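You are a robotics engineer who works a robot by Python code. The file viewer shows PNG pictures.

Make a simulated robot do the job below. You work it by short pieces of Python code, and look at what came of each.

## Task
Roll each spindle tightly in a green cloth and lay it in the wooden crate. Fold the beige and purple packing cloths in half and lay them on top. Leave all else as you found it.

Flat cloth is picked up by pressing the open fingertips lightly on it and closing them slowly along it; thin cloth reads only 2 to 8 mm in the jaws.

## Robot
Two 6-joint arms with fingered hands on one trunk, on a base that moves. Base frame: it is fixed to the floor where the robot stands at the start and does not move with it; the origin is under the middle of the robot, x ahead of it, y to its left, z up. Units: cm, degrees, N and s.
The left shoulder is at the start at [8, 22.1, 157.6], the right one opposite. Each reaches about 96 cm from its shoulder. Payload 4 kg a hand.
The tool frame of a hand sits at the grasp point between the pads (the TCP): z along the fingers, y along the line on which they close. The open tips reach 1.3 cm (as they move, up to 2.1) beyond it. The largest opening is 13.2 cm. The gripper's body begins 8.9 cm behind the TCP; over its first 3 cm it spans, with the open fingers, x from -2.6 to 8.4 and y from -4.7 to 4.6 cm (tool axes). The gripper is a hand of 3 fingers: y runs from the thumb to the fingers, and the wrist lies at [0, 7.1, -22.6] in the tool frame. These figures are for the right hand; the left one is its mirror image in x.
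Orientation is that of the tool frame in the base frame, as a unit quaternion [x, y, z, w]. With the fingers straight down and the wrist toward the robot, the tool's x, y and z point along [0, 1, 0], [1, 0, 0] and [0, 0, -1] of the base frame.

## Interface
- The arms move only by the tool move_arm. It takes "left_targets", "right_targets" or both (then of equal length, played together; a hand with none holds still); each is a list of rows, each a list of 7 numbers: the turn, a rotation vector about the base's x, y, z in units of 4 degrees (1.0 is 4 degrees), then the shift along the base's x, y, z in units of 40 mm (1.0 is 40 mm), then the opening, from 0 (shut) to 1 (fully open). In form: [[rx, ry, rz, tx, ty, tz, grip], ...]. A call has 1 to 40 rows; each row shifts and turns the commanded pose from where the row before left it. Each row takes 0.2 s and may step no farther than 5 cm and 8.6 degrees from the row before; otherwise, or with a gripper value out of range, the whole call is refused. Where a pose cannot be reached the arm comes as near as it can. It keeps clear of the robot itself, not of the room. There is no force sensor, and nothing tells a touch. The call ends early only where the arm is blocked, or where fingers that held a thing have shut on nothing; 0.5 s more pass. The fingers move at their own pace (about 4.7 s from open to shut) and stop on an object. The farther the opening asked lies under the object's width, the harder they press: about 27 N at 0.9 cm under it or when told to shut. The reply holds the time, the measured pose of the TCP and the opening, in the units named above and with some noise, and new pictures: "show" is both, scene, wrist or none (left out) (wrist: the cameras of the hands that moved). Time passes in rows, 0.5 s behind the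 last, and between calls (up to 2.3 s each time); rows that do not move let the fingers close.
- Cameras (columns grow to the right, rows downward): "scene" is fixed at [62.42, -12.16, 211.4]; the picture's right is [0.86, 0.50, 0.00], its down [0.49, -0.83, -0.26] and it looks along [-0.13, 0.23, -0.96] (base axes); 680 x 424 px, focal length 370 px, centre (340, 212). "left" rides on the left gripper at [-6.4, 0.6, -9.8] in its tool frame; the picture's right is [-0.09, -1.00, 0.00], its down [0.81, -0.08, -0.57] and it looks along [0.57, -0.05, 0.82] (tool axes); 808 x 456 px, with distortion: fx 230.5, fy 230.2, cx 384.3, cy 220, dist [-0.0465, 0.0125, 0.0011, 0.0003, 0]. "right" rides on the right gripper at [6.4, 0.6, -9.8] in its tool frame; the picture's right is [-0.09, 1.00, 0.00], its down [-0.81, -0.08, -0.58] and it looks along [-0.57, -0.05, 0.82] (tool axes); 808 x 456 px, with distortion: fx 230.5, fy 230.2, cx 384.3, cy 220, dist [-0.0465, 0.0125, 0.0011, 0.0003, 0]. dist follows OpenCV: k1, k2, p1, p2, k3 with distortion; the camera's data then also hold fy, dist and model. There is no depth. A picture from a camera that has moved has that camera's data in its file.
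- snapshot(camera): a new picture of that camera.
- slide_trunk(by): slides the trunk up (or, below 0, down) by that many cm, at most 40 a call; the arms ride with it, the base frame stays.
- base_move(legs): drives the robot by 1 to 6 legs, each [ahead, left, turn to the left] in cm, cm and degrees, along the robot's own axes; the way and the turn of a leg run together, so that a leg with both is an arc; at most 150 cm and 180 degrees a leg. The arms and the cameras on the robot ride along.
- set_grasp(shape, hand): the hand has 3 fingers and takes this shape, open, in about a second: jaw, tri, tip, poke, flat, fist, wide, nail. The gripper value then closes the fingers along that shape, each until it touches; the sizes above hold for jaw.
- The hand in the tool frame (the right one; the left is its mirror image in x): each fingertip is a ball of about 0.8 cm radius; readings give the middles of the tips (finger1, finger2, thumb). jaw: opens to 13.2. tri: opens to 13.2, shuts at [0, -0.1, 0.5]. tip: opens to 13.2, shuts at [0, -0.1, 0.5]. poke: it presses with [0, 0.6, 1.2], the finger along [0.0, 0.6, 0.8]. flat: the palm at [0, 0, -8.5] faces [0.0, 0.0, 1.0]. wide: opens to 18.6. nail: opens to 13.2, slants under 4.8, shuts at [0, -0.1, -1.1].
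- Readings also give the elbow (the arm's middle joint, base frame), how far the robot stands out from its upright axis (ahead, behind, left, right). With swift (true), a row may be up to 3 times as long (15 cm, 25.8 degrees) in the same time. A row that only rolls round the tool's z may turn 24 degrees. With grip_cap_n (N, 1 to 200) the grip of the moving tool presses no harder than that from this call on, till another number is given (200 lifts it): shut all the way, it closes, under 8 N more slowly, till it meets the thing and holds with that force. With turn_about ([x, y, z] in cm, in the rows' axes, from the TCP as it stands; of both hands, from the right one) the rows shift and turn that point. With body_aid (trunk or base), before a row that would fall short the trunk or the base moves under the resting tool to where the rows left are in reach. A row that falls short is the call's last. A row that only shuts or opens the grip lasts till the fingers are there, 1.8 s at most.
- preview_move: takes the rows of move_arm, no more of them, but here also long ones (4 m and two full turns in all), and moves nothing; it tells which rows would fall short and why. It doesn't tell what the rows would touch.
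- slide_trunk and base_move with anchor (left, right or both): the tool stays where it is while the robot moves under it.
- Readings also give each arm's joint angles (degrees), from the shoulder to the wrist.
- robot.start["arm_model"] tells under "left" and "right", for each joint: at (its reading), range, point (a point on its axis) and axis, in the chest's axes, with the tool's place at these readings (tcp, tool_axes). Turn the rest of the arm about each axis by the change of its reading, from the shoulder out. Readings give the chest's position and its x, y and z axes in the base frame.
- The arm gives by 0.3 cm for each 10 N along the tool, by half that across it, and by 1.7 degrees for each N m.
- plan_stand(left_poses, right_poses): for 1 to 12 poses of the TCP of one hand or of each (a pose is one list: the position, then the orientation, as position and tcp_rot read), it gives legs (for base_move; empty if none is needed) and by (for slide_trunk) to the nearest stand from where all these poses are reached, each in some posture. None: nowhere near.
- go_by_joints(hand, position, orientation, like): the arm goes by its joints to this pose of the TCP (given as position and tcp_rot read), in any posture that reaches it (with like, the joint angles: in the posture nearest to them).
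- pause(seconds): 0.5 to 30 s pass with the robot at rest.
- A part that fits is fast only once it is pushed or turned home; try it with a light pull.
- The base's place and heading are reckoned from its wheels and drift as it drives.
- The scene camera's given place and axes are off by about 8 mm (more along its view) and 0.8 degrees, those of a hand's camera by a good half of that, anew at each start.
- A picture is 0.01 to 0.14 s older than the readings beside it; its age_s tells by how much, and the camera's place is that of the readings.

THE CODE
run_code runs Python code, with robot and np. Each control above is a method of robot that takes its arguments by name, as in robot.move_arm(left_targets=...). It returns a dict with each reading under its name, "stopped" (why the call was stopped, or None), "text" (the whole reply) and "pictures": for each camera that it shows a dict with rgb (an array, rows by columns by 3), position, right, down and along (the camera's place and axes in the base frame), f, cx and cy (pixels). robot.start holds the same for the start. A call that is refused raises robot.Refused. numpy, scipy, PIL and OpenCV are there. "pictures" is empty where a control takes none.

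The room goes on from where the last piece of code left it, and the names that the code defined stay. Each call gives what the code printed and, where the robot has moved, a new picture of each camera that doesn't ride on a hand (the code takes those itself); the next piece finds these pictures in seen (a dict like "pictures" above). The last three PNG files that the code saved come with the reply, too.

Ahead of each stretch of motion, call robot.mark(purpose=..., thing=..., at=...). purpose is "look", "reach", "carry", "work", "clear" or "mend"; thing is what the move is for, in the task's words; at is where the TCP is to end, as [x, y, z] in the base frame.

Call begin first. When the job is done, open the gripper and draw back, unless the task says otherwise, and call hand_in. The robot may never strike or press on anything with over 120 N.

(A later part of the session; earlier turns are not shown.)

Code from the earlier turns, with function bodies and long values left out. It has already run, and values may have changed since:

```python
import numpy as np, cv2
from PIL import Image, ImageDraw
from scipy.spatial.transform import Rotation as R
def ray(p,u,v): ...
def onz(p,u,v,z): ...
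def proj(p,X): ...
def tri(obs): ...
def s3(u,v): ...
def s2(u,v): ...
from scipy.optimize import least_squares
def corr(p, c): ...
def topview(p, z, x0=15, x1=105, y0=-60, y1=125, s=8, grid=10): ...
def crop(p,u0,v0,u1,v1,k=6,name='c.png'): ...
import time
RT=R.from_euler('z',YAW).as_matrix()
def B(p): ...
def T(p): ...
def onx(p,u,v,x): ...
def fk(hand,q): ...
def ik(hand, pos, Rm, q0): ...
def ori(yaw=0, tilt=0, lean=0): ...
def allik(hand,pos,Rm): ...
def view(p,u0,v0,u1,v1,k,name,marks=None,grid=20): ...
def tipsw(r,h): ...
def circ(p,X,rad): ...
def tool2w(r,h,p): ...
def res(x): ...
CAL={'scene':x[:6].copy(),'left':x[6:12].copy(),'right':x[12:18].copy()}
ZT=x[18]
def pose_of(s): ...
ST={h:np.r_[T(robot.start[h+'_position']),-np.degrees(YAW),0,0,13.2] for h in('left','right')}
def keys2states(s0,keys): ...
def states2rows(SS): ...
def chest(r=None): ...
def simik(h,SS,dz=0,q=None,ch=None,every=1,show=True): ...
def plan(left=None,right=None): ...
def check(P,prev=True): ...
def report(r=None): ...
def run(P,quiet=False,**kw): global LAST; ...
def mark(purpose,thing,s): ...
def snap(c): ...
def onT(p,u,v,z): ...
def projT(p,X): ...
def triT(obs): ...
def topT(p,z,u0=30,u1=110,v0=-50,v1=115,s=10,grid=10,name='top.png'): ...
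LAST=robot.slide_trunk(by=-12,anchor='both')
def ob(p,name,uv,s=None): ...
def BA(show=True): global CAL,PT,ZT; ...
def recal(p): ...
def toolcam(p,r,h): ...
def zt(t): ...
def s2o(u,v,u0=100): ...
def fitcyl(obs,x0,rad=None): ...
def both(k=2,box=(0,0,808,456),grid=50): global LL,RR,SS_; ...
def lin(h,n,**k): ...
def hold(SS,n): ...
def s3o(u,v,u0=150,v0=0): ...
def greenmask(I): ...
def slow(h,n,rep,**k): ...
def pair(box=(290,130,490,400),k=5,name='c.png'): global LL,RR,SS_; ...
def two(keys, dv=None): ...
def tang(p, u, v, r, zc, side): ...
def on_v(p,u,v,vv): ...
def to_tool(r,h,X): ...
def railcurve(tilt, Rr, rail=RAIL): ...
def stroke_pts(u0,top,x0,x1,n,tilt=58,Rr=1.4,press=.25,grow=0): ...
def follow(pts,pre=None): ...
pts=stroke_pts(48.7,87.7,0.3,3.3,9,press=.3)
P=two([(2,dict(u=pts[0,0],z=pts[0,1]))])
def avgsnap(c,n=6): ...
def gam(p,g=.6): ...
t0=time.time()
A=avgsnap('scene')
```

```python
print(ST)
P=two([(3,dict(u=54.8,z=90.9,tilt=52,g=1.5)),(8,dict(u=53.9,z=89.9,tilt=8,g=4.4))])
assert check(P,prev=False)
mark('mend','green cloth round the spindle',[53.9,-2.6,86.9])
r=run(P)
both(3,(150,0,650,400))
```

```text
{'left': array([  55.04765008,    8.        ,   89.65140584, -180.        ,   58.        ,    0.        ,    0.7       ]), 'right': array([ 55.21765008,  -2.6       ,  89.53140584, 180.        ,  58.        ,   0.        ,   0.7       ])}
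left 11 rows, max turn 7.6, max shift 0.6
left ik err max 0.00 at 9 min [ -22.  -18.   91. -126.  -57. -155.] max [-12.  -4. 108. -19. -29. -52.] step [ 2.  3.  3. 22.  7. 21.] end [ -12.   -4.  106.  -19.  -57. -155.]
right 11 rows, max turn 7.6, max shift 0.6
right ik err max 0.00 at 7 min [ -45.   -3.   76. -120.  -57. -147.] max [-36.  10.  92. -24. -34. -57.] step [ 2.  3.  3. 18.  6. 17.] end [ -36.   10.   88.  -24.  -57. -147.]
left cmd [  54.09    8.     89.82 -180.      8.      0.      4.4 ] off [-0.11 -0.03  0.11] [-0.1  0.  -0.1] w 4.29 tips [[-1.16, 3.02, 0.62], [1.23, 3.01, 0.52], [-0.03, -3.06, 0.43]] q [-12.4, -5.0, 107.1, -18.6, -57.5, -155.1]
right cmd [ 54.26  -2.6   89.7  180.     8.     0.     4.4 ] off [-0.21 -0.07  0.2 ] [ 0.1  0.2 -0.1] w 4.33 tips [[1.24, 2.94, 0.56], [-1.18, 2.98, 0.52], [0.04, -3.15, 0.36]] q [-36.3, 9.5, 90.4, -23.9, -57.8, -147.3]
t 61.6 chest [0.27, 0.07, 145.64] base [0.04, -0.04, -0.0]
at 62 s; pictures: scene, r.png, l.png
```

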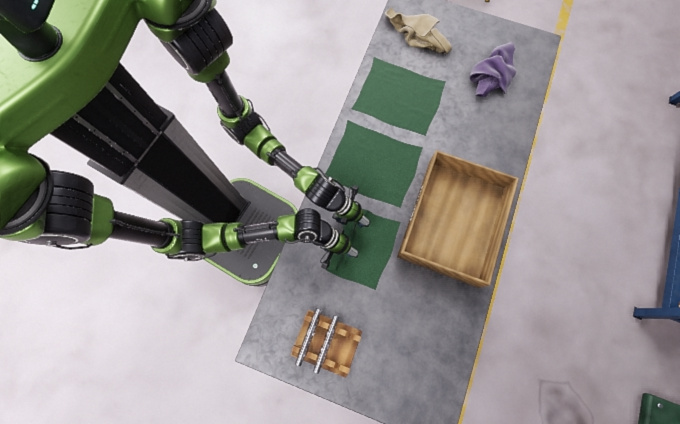

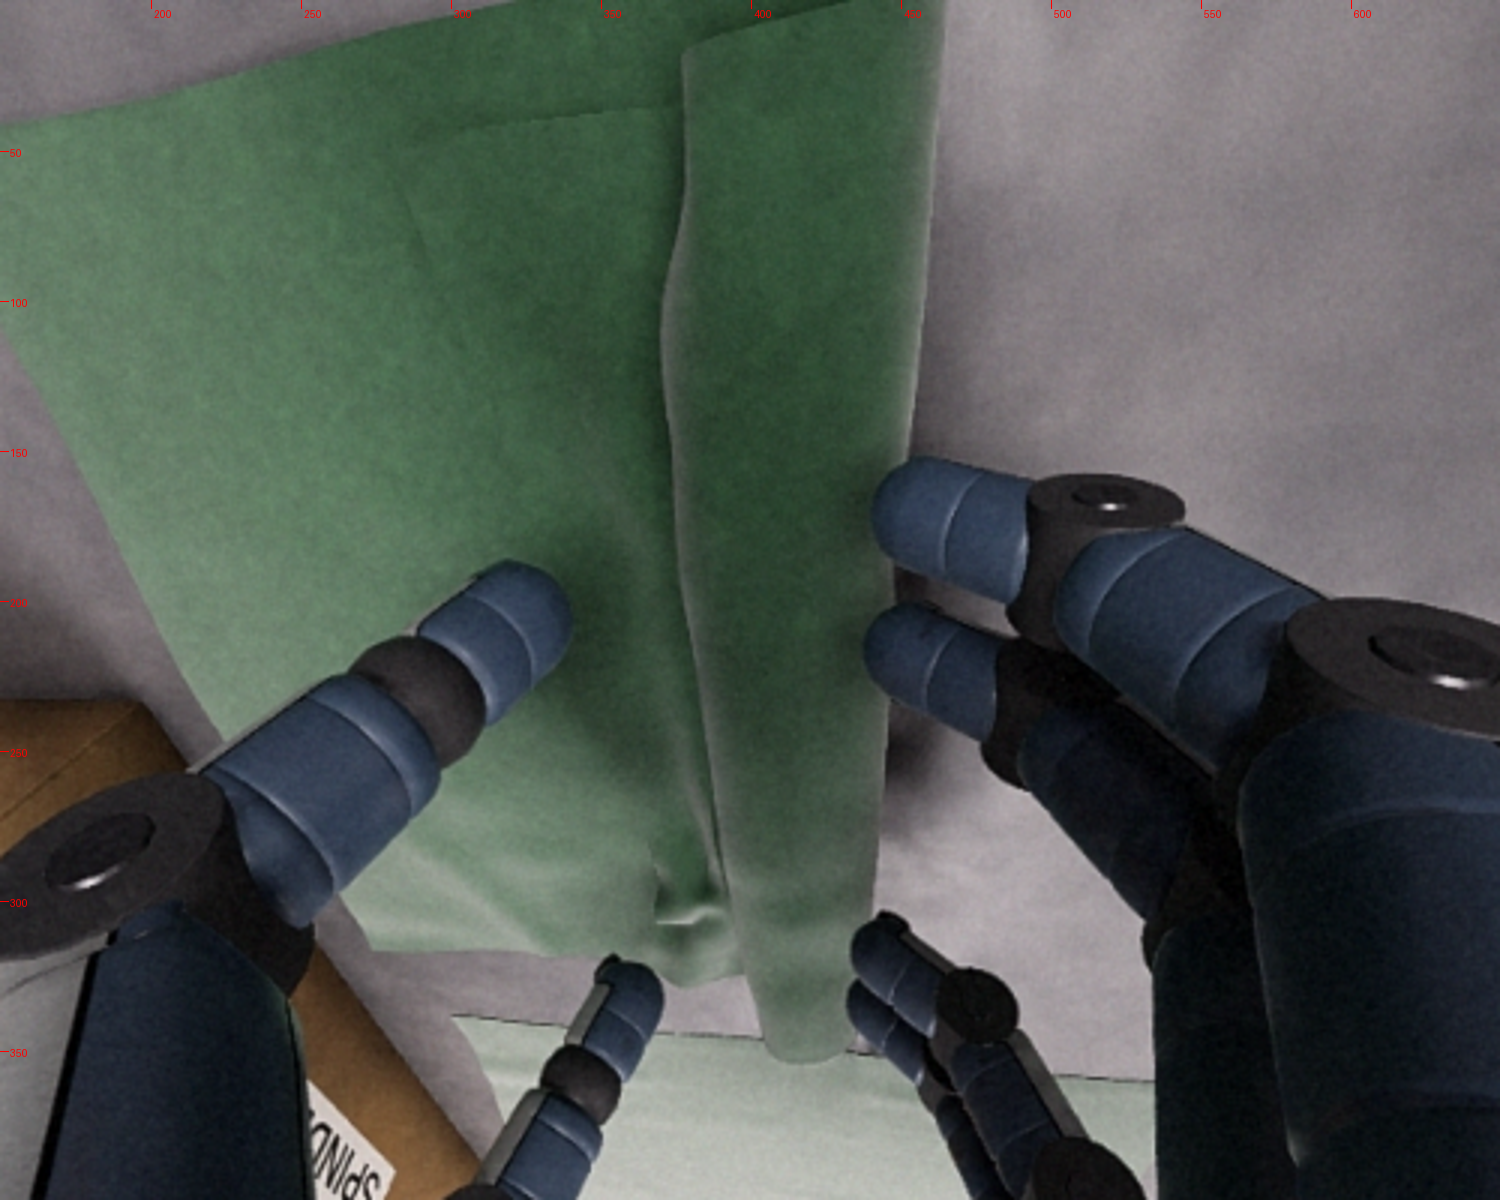

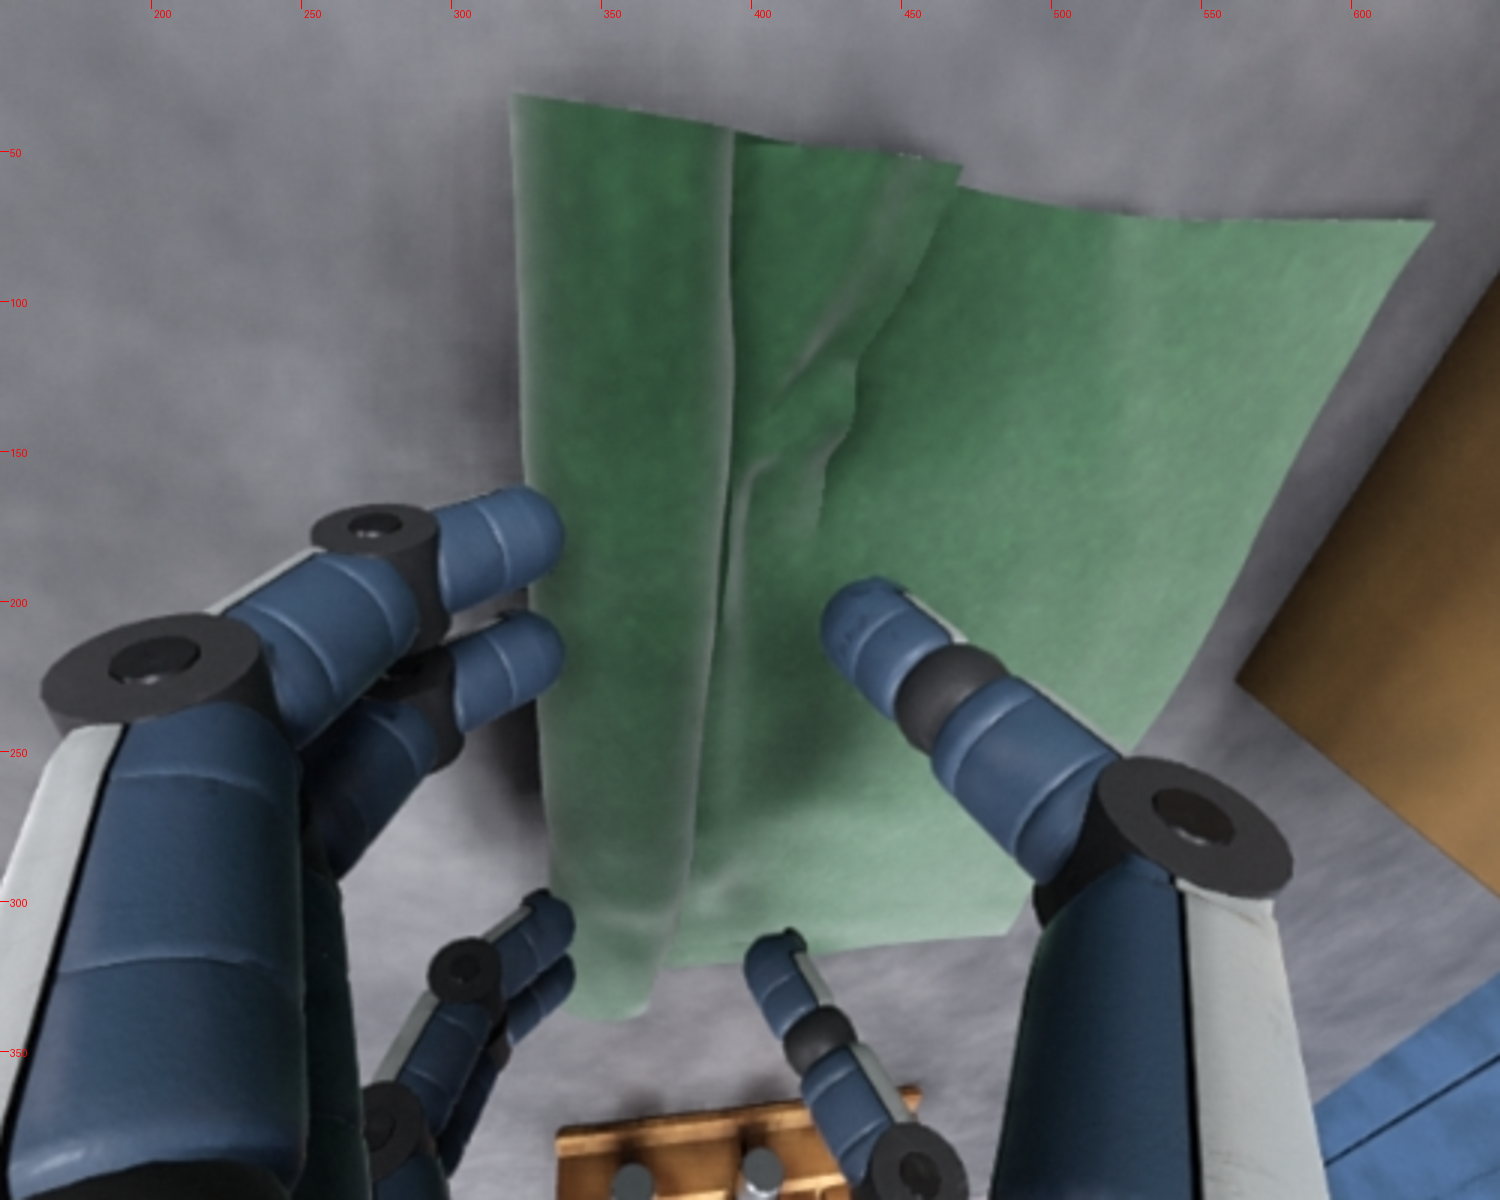

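```python
print('rear R',[tang(RR,*s3o(*a),1.3,86.5,-1) for a in[(945,20),(925,300),(908,450),(885,760),(873,900)]])
print('front R',[tang(RR,*s3o(*a),1.3,86.5,1) for a in[(683,70),(661,330),(682,600),(712,800),(735,930)]])
print('rear L',[tang(LL,*s3o(*a),1.3,86.5,-1) for a in[(511,100),(522,440),(540,780),(549,880)]])
print('front L',[tang(LL,*s3o(*a),1.3,86.5,1) for a in[(735,140),(734,400),(712,660),(688,880)]])
a=topT(gam(avgsnap('right'),.7),ZT+.1,48,66,-12,17,45,2,None);b=topT(gam(avgsnap('left'),.8),ZT+.1,48,66,-12,17,45,2,None)
I=Image.new('RGB',(a.width,a.height*2));I.paste(a,(0,0));I.paste(b,(0,a.height));I.save('c.png')
```

```text
rear R [(np.float64(52.57), np.float64(-9.4)), (np.float64(52.56), np.float64(-6.2)), (np.float64(52.65), np.float64(-3.9)), (np.float64(52.62), np.float64(3.0)), (np.float64(52.61), np.float64(8.1))]
front R [(np.float64(53.28), np.float64(-9.2)), (np.float64(53.97), np.float64(-6.0)), (np.float64(54.17), np.float64(-1.2)), (np.float64(54.05), np.float64(4.4)), (np.float64(53.83), np.float64(9.8))]
rear L [(np.float64(52.59), np.float64(14.7)), (np.float64(52.53), np.float64(9.8)), (np.float64(52.51), np.float64(1.1)), (np.float64(52.59), np.float64(-2.9))]
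front L [(np.float64(53.3), np.float64(14.6)), (np.float64(53.75), np.float64(10.7)), (np.float64(53.95), np.float64(4.9)), (np.float64(54.06), np.float64(-3.0))]
at 62 s; pictures: c.png
```

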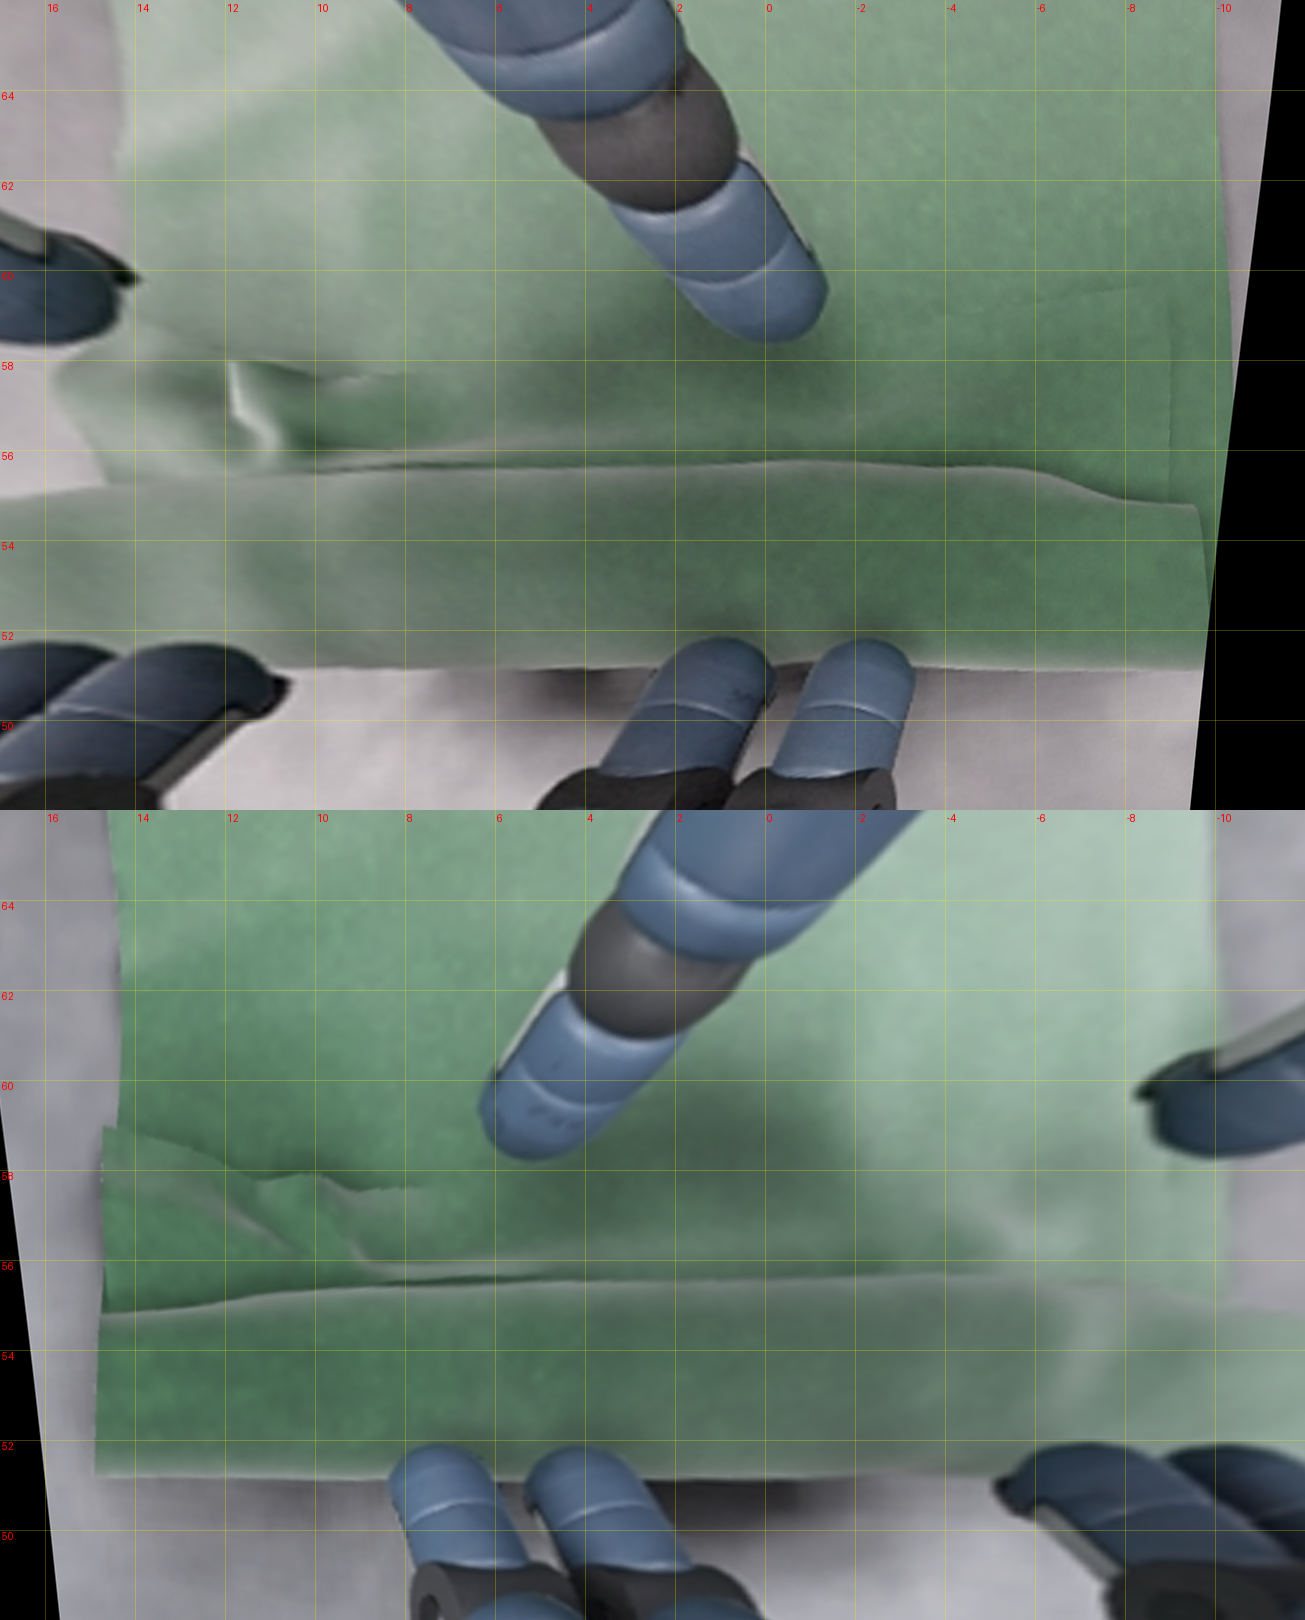

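```python
from scipy.ndimage import gaussian_filter, uniform_filter
def samp(p,U,V,Z,img):
    uv=projT(p,np.stack([U.ravel(),V.ravel(),Z.ravel()],1)).astype(np.float32)
    return cv2.remap(img,uv[:,0].reshape(U.shape),uv[:,1].reshape(U.shape),cv2.INTER_CUBIC)
def favg(c,n=10):
    ps=[robot.snapshot(camera=c)['pictures'][c] for _ in range(n)]
    p=dict(ps[0]);f=np.mean([q['rgb'].astype(np.float32) for q in ps],0);p['rgb']=f.round().astype(np.uint8)
    q=corr(p,CAL[c]);q['raw']=p;q['name']=c;q['fl']=f;return q
def profile(pl,pr,u0,u1,v0,v1,z0=84.8,z1=89,du=0,su=2.5):
    U,V=np.meshgrid(np.arange(u0,u1,.06),np.arange(v0,v1,.06),indexing='ij');zs=np.arange(z0,z1,.04);C=[]
    il=np.log(pl['fl'][...,1]+5);ir=np.log(pr['fl'][...,1]+5)
    for z in zs:
        a=samp(pl,U,V,np.full(U.shape,z),il);b=samp(pr,U+du,V,np.full(U.shape,z),ir)
        a=gaussian_filter(a,1)-gaussian_filter(a,(1,8));b=gaussian_filter(b,1)-gaussian_filter(b,(1,8))
        f=lambda x:gaussian_filter(x.mean(1),su)
        C.append(f(a*b)/np.sqrt(f(a*a)*f(b*b)+1e-12))
    return U[:,0],zs,np.array(C)
def showprof(us,zs,C,name=None,k=120):
    W=int((us[-1]-us[0])*k);H=int((zs[-1]-zs[0])*k)
    I=Image.fromarray(np.clip(C[::-1]*400,0,255).astype(np.uint8)).resize((W,H),Image.BILINEAR).convert('RGB');d=ImageDraw.Draw(I)
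    for u in np.arange(np.ceil(us[0]),us[-1]): d.line([((u-us[0])*k,0),((u-us[0])*k,10)],fill='red');d.text(((u-us[0])*k,10),'%g'%u,fill='red')
    for z in np.arange(np.ceil(zs[0]),zs[-1]): d.line([(0,(zs[-1]-z)*k),(W,(zs[-1]-z)*k)],fill=(120,0,0));d.text((2,(zs[-1]-z)*k),'%g'%z,fill='red')
    if name:I.save(name)
    return I
pl=favg('left');pr=favg('right')
us,zs,C=profile(pl,pr,50.5,59,-4,9);showprof(us,zs,C,'c.png')
```

```text
at 62 s; pictures: c.png
```

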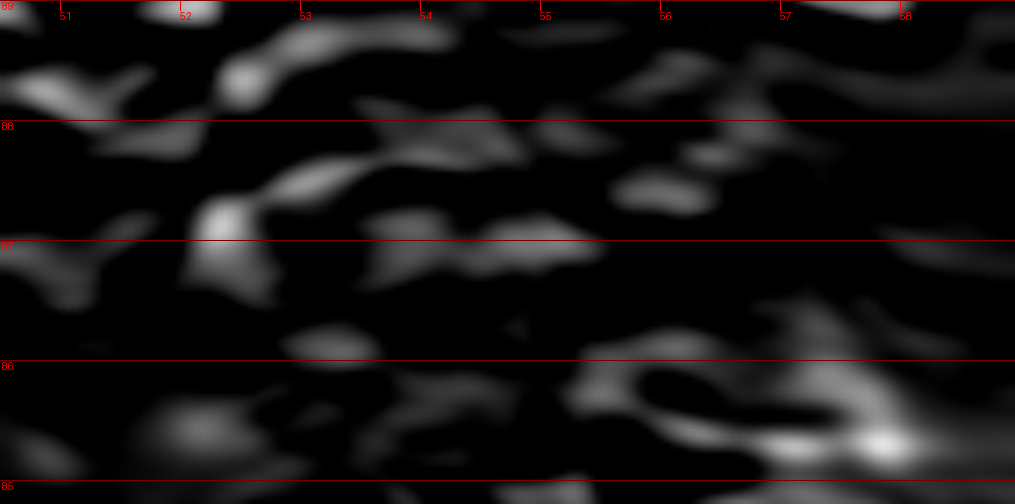

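```python
OFF={'left':np.array([-.13,-.03,.1]),'right':np.array([-.24,-.06,.2])}
def tcp_for(u,z,tilt,d=.42): return dict(u=u-d*np.sin(np.radians(tilt)),z=z+d*np.cos(np.radians(tilt)),tilt=tilt)
P=two([(3,dict(**tcp_for(54.05,88.3,10),g=3.4,dv=5.1)),(4,dict(**tcp_for(54.0,86.55,11),g=3.3))])
assert check(P,prev=False)
r=run(P,grip_cap_n=14)
P=plan(right=hold(lin('right',4,g=1.3),2),left=hold(lin('left',4,g=1.3),2))
r=run(P)
pair((240,20,540,400),3)
```

```text
left 7 rows, max turn 0.9, max shift 0.6
left ik err max 0.00 at 2 min [ -13.   -6.  102.  -23.  -57. -155.] max [ -12.   -4.  106.  -19.  -49. -150.] step [0. 0. 1. 1. 2. 1.] end [ -13.   -6.  102.  -23.  -49. -150.]
right 7 rows, max turn 0.9, max shift 0.6
right ik err max 0.00 at 2 min [ -37.    9.   85.  -29.  -57. -147.] max [ -36.   10.   89.  -24.  -50. -142.] step [0. 0. 1. 1. 1. 1.] end [ -37.    9.   85.  -29.  -50. -142.]
left cmd [  54.05    7.83   86.86 -180.     11.      0.      3.3 ] off [-0.13 -0.09  0.12] [-0.1  0.  -0.1] w 3.28 tips [[-1.24, 2.33, 0.54], [1.16, 2.52, 0.56], [0.07, -2.61, 0.43]] q [-13.5, -6.8, 102.9, -22.7, -49.6, -150.3]
right cmd [ 54.16  -2.34  86.76 180.    11.     0.     3.3 ] off [-0.29 -0.05  0.2 ] [ 0.1  0.2 -0.1] w 3.31 tips [[1.16, 2.43, 0.51], [-1.19, 2.38, 0.5], [-0.02, -2.61, 0.35]] q [-37.3, 7.9, 86.6, -28.5, -51.0, -142.0]
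t 63.5 chest [0.22, 0.06, 145.64] base [0.04, -0.04, -0.0]
left cmd [  54.05    7.83   86.86 -180.     11.      0.      1.3 ] off [-0.15 -0.06  0.18] [-0.1  0.  -0.1] w 2.81 tips [[-1.19, 1.93, 0.43], [1.17, 1.94, 0.37], [0.02, -1.95, 0.2]] q [-13.4, -6.8, 103.0, -22.7, -49.6, -150.4]
right cmd [ 54.16  -2.34  86.76 180.    11.     0.     1.3 ] off [-0.3  -0.06  0.28] [ 0.   0.3 -0.2] w 2.73 tips [[1.18, 1.9, 0.37], [-1.14, 1.92, 0.42], [0.03, -2.06, 0.23]] q [-37.3, 7.9, 86.7, -28.5, -51.0, -142.1]
t 65.1 chest [0.18, 0.06, 145.64] base [0.04, -0.04, -0.0]
at 65 s; pictures: scene, c.png
```

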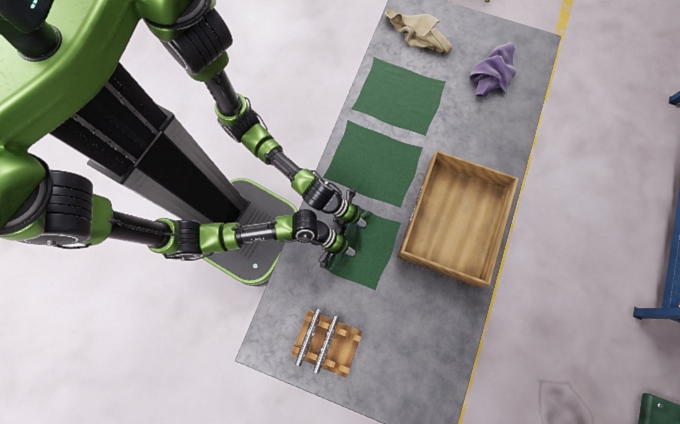

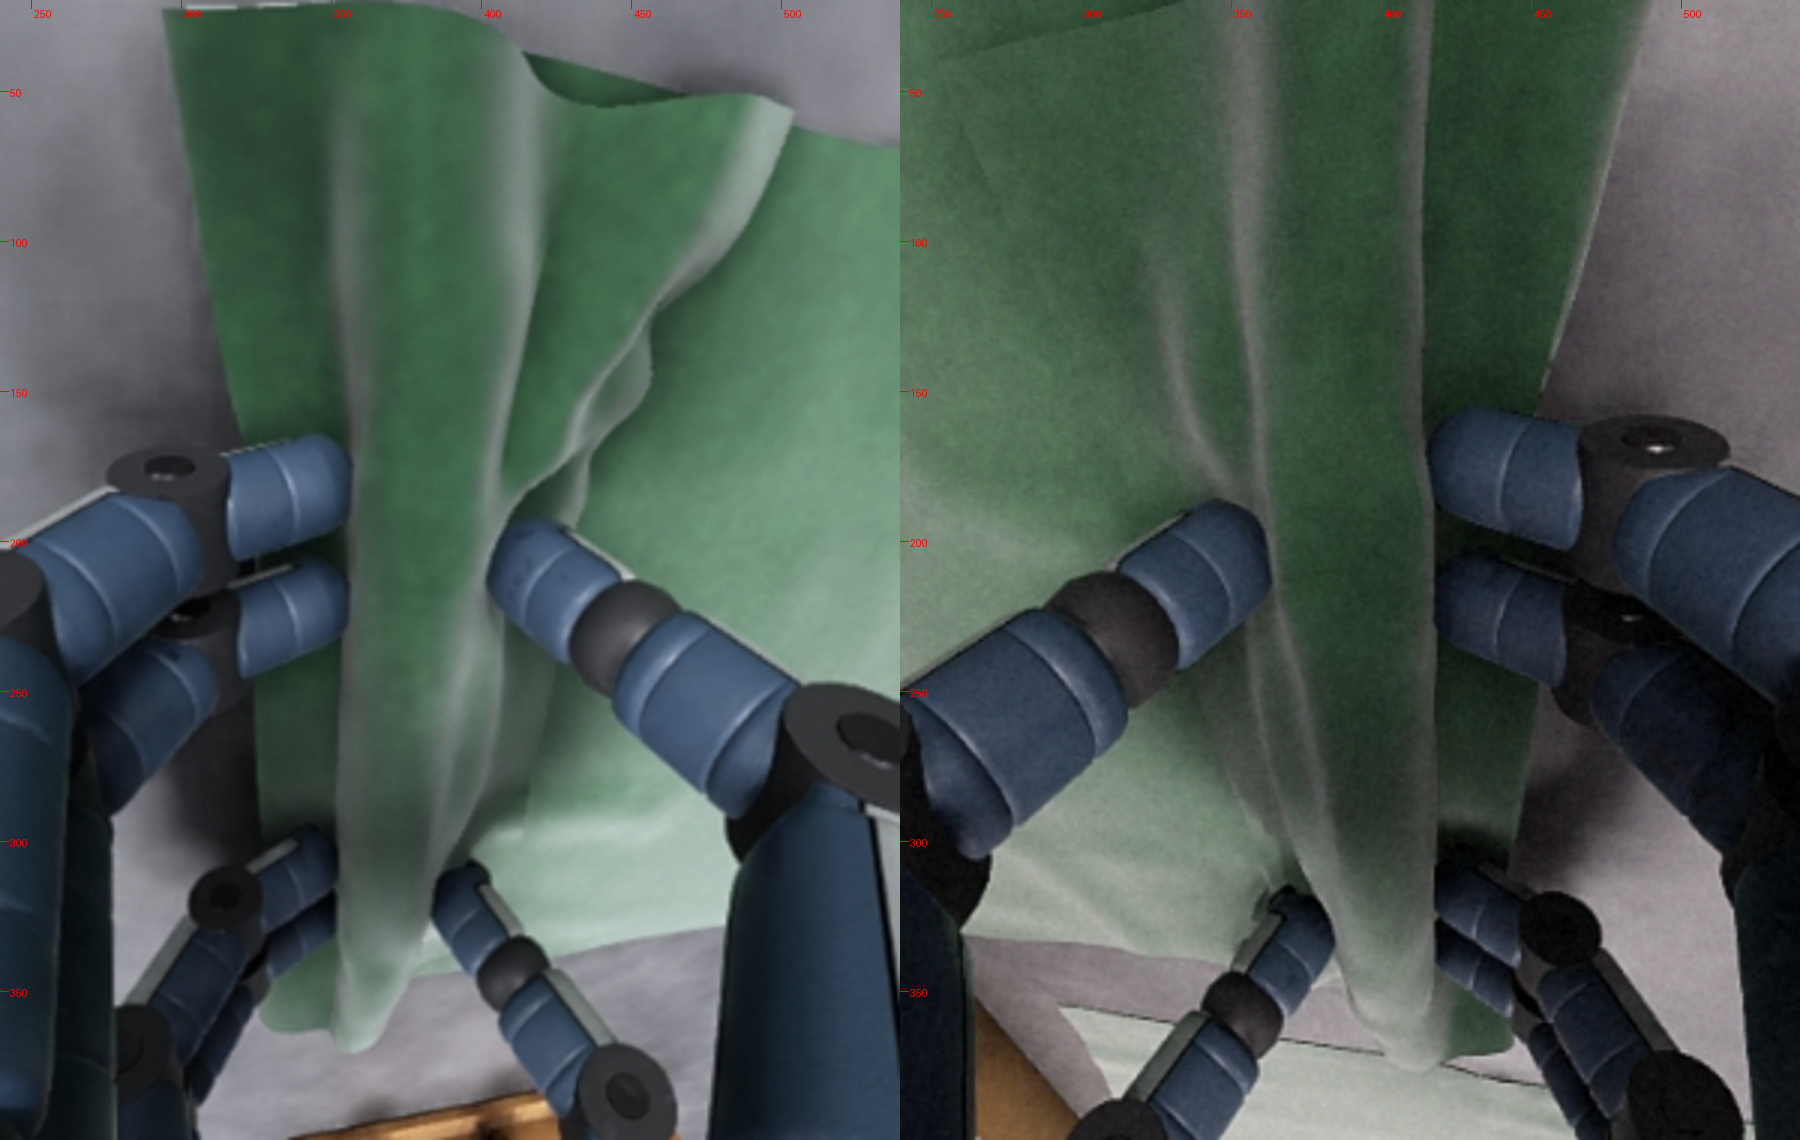

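```python
P=two([(3,tcp_for(53.3,87.5,11)),(6,tcp_for(48.0,88.6,0)),(7,tcp_for(45.8,89.3,-45))])
ok=check(P)
```

```text
left 16 rows, max turn 8.9, max shift 1.1
left ik err max 0.00 at 15 min [ -15.   -9.   81.  -23. -101. -164.] max [  -7.   15.  110.    1.  -49. -150.] step [2. 5. 7. 4. 8. 2.] end [  -7.   15.   81.    1. -101. -164.]
right 16 rows, max turn 8.9, max shift 1.1
right ik err max 0.00 at 11 min [ -38.    6.   56.  -29.  -92. -159.] max [ -30.   32.   94.    2.  -50. -142.] step [2. 5. 9. 4. 6. 3.] end [ -30.   32.   56.    2.  -92. -159.]
every row is in reach
left fingertips at the last pose, as now bent (base frame): [[42.6, 15.7, 90.7], [42.9, 13.3, 90.7], [45.5, 15.0, 88.1]]
right fingertips at the last pose, as now bent (base frame): [[44.4, 3.3, 90.7], [44.1, 5.6, 90.7], [47.0, 4.9, 88.0]]
at 65 s; pictures: scene
```

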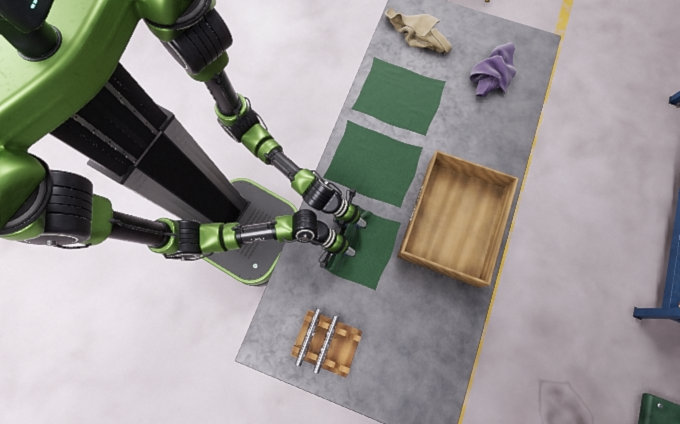

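```python
P=two([(3,tcp_for(53.3,87.5,11)),(6,tcp_for(48.0,88.6,-2)),(8,tcp_for(45.8,89.3,-45))])
assert check(P,prev=False)
mark('work','green cloth round the spindle',[46.1,-2.4,89.6])
r=run(P)
both(3,(150,0,650,400))
```

```text
left 17 rows, max turn 7.4, max shift 1.1
left ik err max 0.00 at 12 min [ -14.   -8.   81.  -23. -101. -164.] max [  -7.   15.  110.    1.  -49. -150.] step [1. 4. 6. 3. 6. 2.] end [  -7.   15.   81.    1. -101. -164.]
right 17 rows, max turn 7.4, max shift 1.1
right ik err max 0.00 at 12 min [ -38.    6.   56.  -29.  -92. -159.] max [ -30.   32.   93.    2.  -50. -142.] step [1. 4. 7. 4. 5. 2.] end [ -30.   32.   56.    2.  -92. -159.]
clock: 68.1
left_position: [45.29, 14.88, 89.3]
left_tcp_rot: [0.752, -0.645, -0.089, 0.105]
left_width: 1.33
left_shape: jaw
left_fingertips: [[-1.16, 1.43, 0.43], [1.22, 1.34, 0.46], [0.03, -1.44, 0.4]]
left_joint angles: [-11.3, -1.0, 0.0, 105.6, -8.1, -81.7, -160.2]
left_elbow: [11.1, 21.5, 108.1]
right_position: [46.83, 4.87, 89.26]
right_tcp_rot: [0.752, -0.645, -0.09, 0.104]
right_width: 1.25
right_shape: jaw
right_fingertips: [[1.15, 1.4, 0.49], [-1.21, 1.47, 0.53], [0.04, -1.47, 0.43]]
right_joint angles: [-35.2, 13.1, 0.0, 88.2, -10.8, -79.5, -153.6]
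right_elbow: [18.0, -15.0, 110.0]
left joints allow a turn about the tool's z of: [10.0, -10.0]
right joints allow a turn about the tool's z of: [10.0, -10.0]
trunk travel left (down, up): [-70.9, 13.1]
robot x, y, heading: [0.04, -0.04, -0.0]
stands out: [55.0, 29.0, 31.0, 32.0]
chest position: [0.25, 0.07, 145.64]
chest axes: [[1.0, 0.0, -0.0017], [0.0, 1.0, -0.0005], [0.0017, 0.0005, 1.0]]
stopped in row 12 (left hand): the held thing left the tool; the commanded pose is now the measured one
STOPPED: stopped in row 12 (left hand): the held thing left the tool; the commanded pose is now the measured one
left cmd [  46.23    7.83   89.5  -180.    -45.      0.      1.3 ] off [ 0.81 -0.09 -0.2 ] [ -0.1 -29.2  -0.1] w 1.33 tips [[-1.16, 1.43, 0.43], [1.22, 1.34, 0.46], [0.03, -1.44, 0.4]] q [-11.3, -1.0, 105.6, -8.1, -81.7, -160.2]
right cmd [ 46.34  -2.34  89.4  180.   -45.     0.     1.3 ] off [ 0.68 -0.05 -0.14] [  0.  -29.2  -0.1] w 1.25 tips [[1.15, 1.4, 0.49], [-1.21, 1.47, 0.53], [0.04, -1.47, 0.43]] q [-35.2, 13.1, 88.2, -10.8, -79.5, -153.6]
t 68.1 chest [0.25, 0.07, 145.64] base [0.04, -0.04, -0.0]
at 68 s; pictures: scene, r.png, l.png
```

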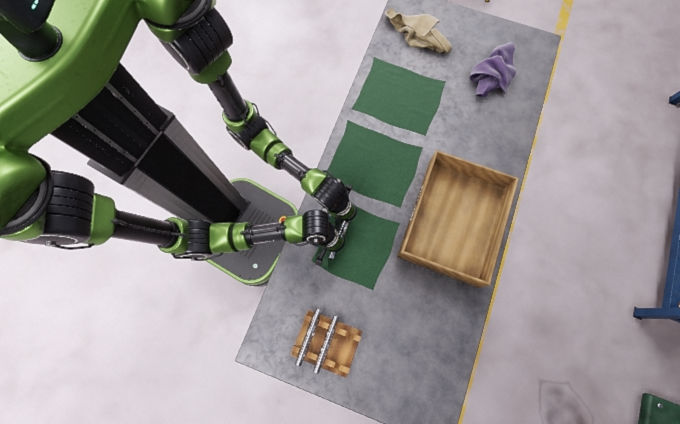

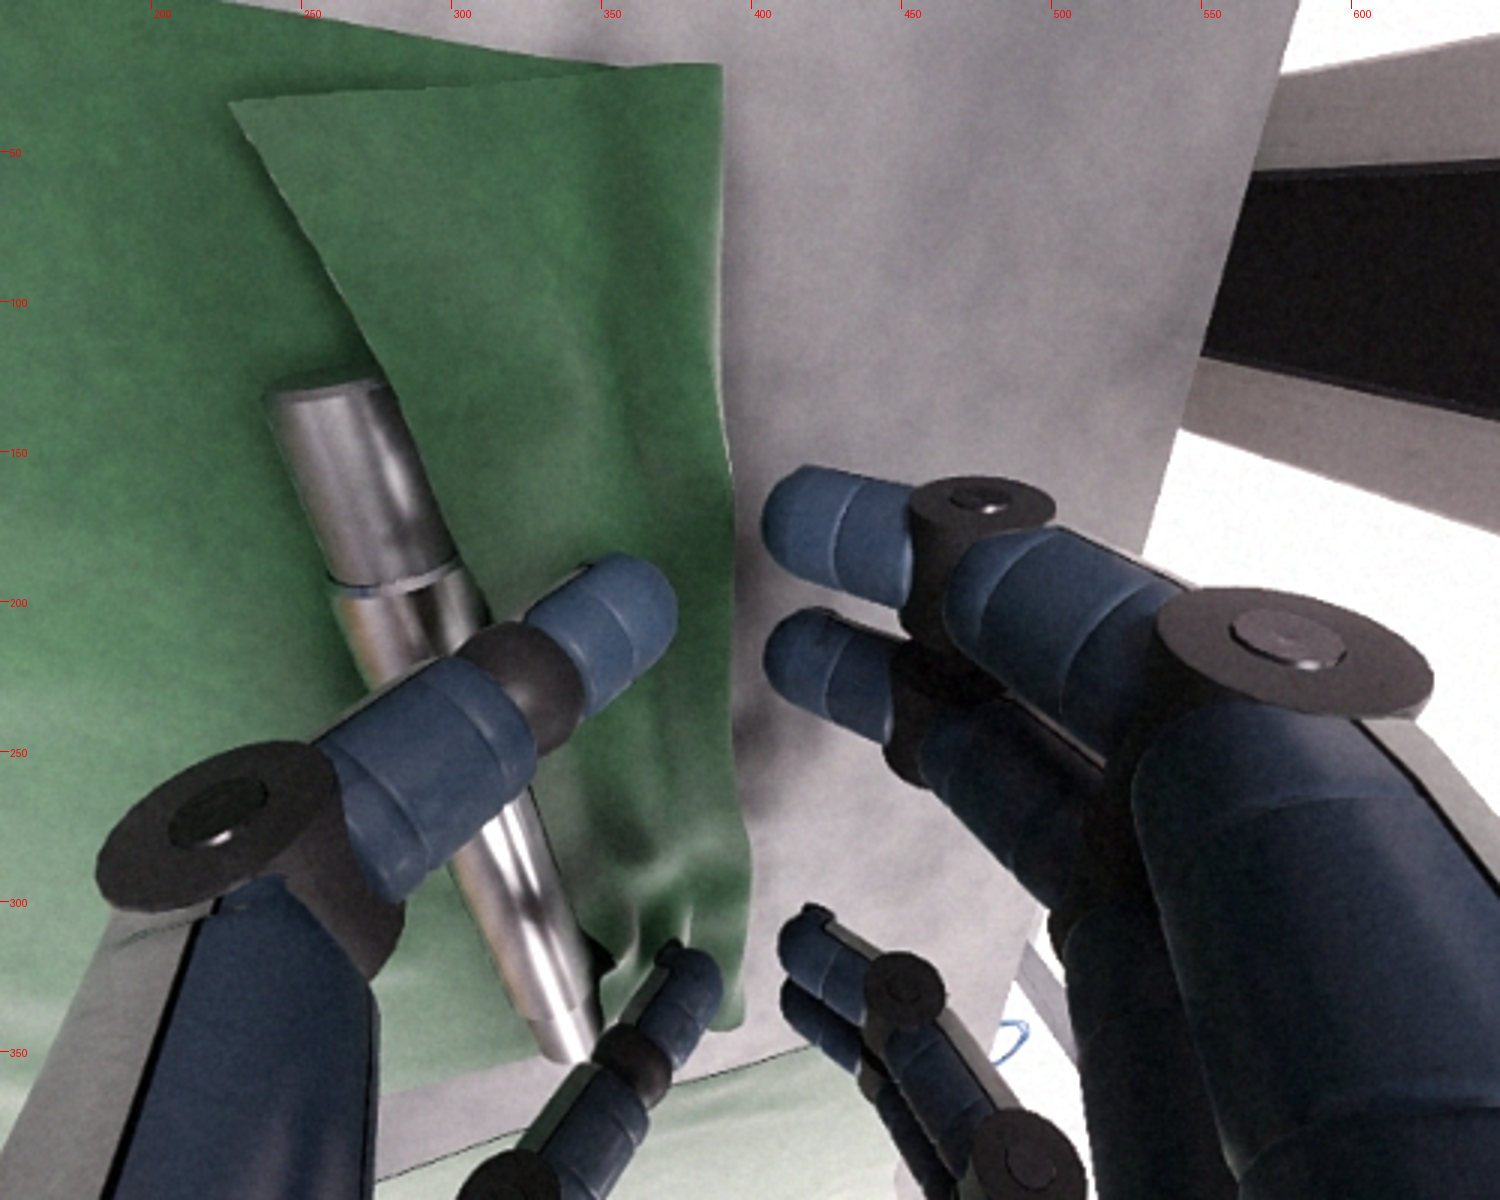

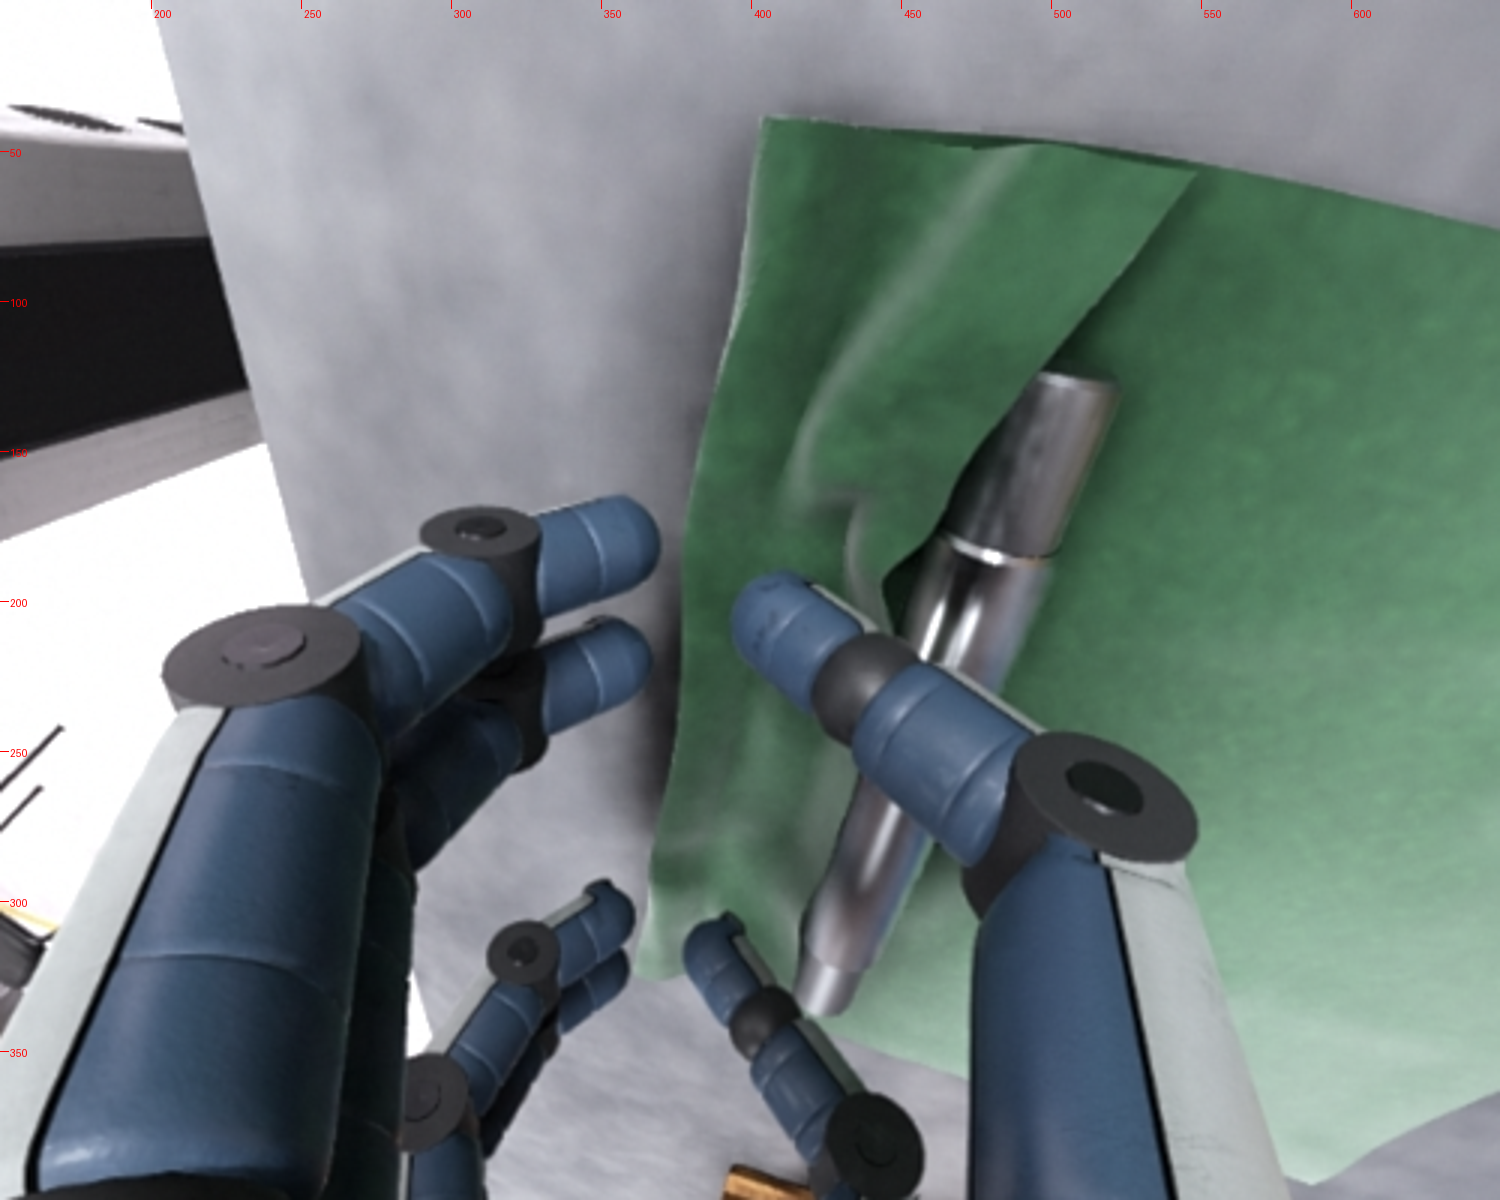

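```python
def sync(h,r=None):
    r=r or LAST;M=RT.T@R.from_quat(r[h+'_tcp_rot']).as_matrix();s=ST[h].copy()
    f=lambda x:R.from_matrix(ori(*x)@M.T).as_rotvec()
    s[3:6]=least_squares(f,s[3:6]).x;s[:3]=T(r[h+'_position']);ST[h]=s
sync('left');sync('right');print(ST)
def ovp(c): return gam(favg(c,6),.75)
pl=ovp('left');pr=ovp('right')
print(triT([(pr,*s3o(327,385)),(pl,*s3o(826,1000))]),triT([(pl,*s3o(1077,380)),(pr,*s3o(566,1045))]))
a=topT(pr,ZT+.1,42,60,-12,17,45,2,None);b=topT(pl,ZT+.1,42,60,-12,17,45,2,None)
I=Image.new('RGB',(a.width,a.height*2));I.paste(a,(0,0));I.paste(b,(0,a.height));I.save('c.png')
us,zs,C=profile(pl,pr,44,51,-3,7);showprof(us,zs,C,'c1.png')
topT(SS_,ZT,40,74,-14,20,25,2,'c2.png')
```

```text
{'left': array([  47.04006067,    7.73506254,   89.3       , -180.09949154,  -15.81921515,   -0.06669033,    1.3       ]), 'right': array([ 47.02170602,  -2.39268958,  89.26      , 179.92272609, -15.8067053 ,   0.09330144,   1.3       ])}
(array([51.73, -5.88, 86.74]), [0.03, 0.03]) (array([52.09, 11.83, 86.72]), [0.03, 0.03])
at 68 s; pictures: c.png, c1.png, c2.png
```

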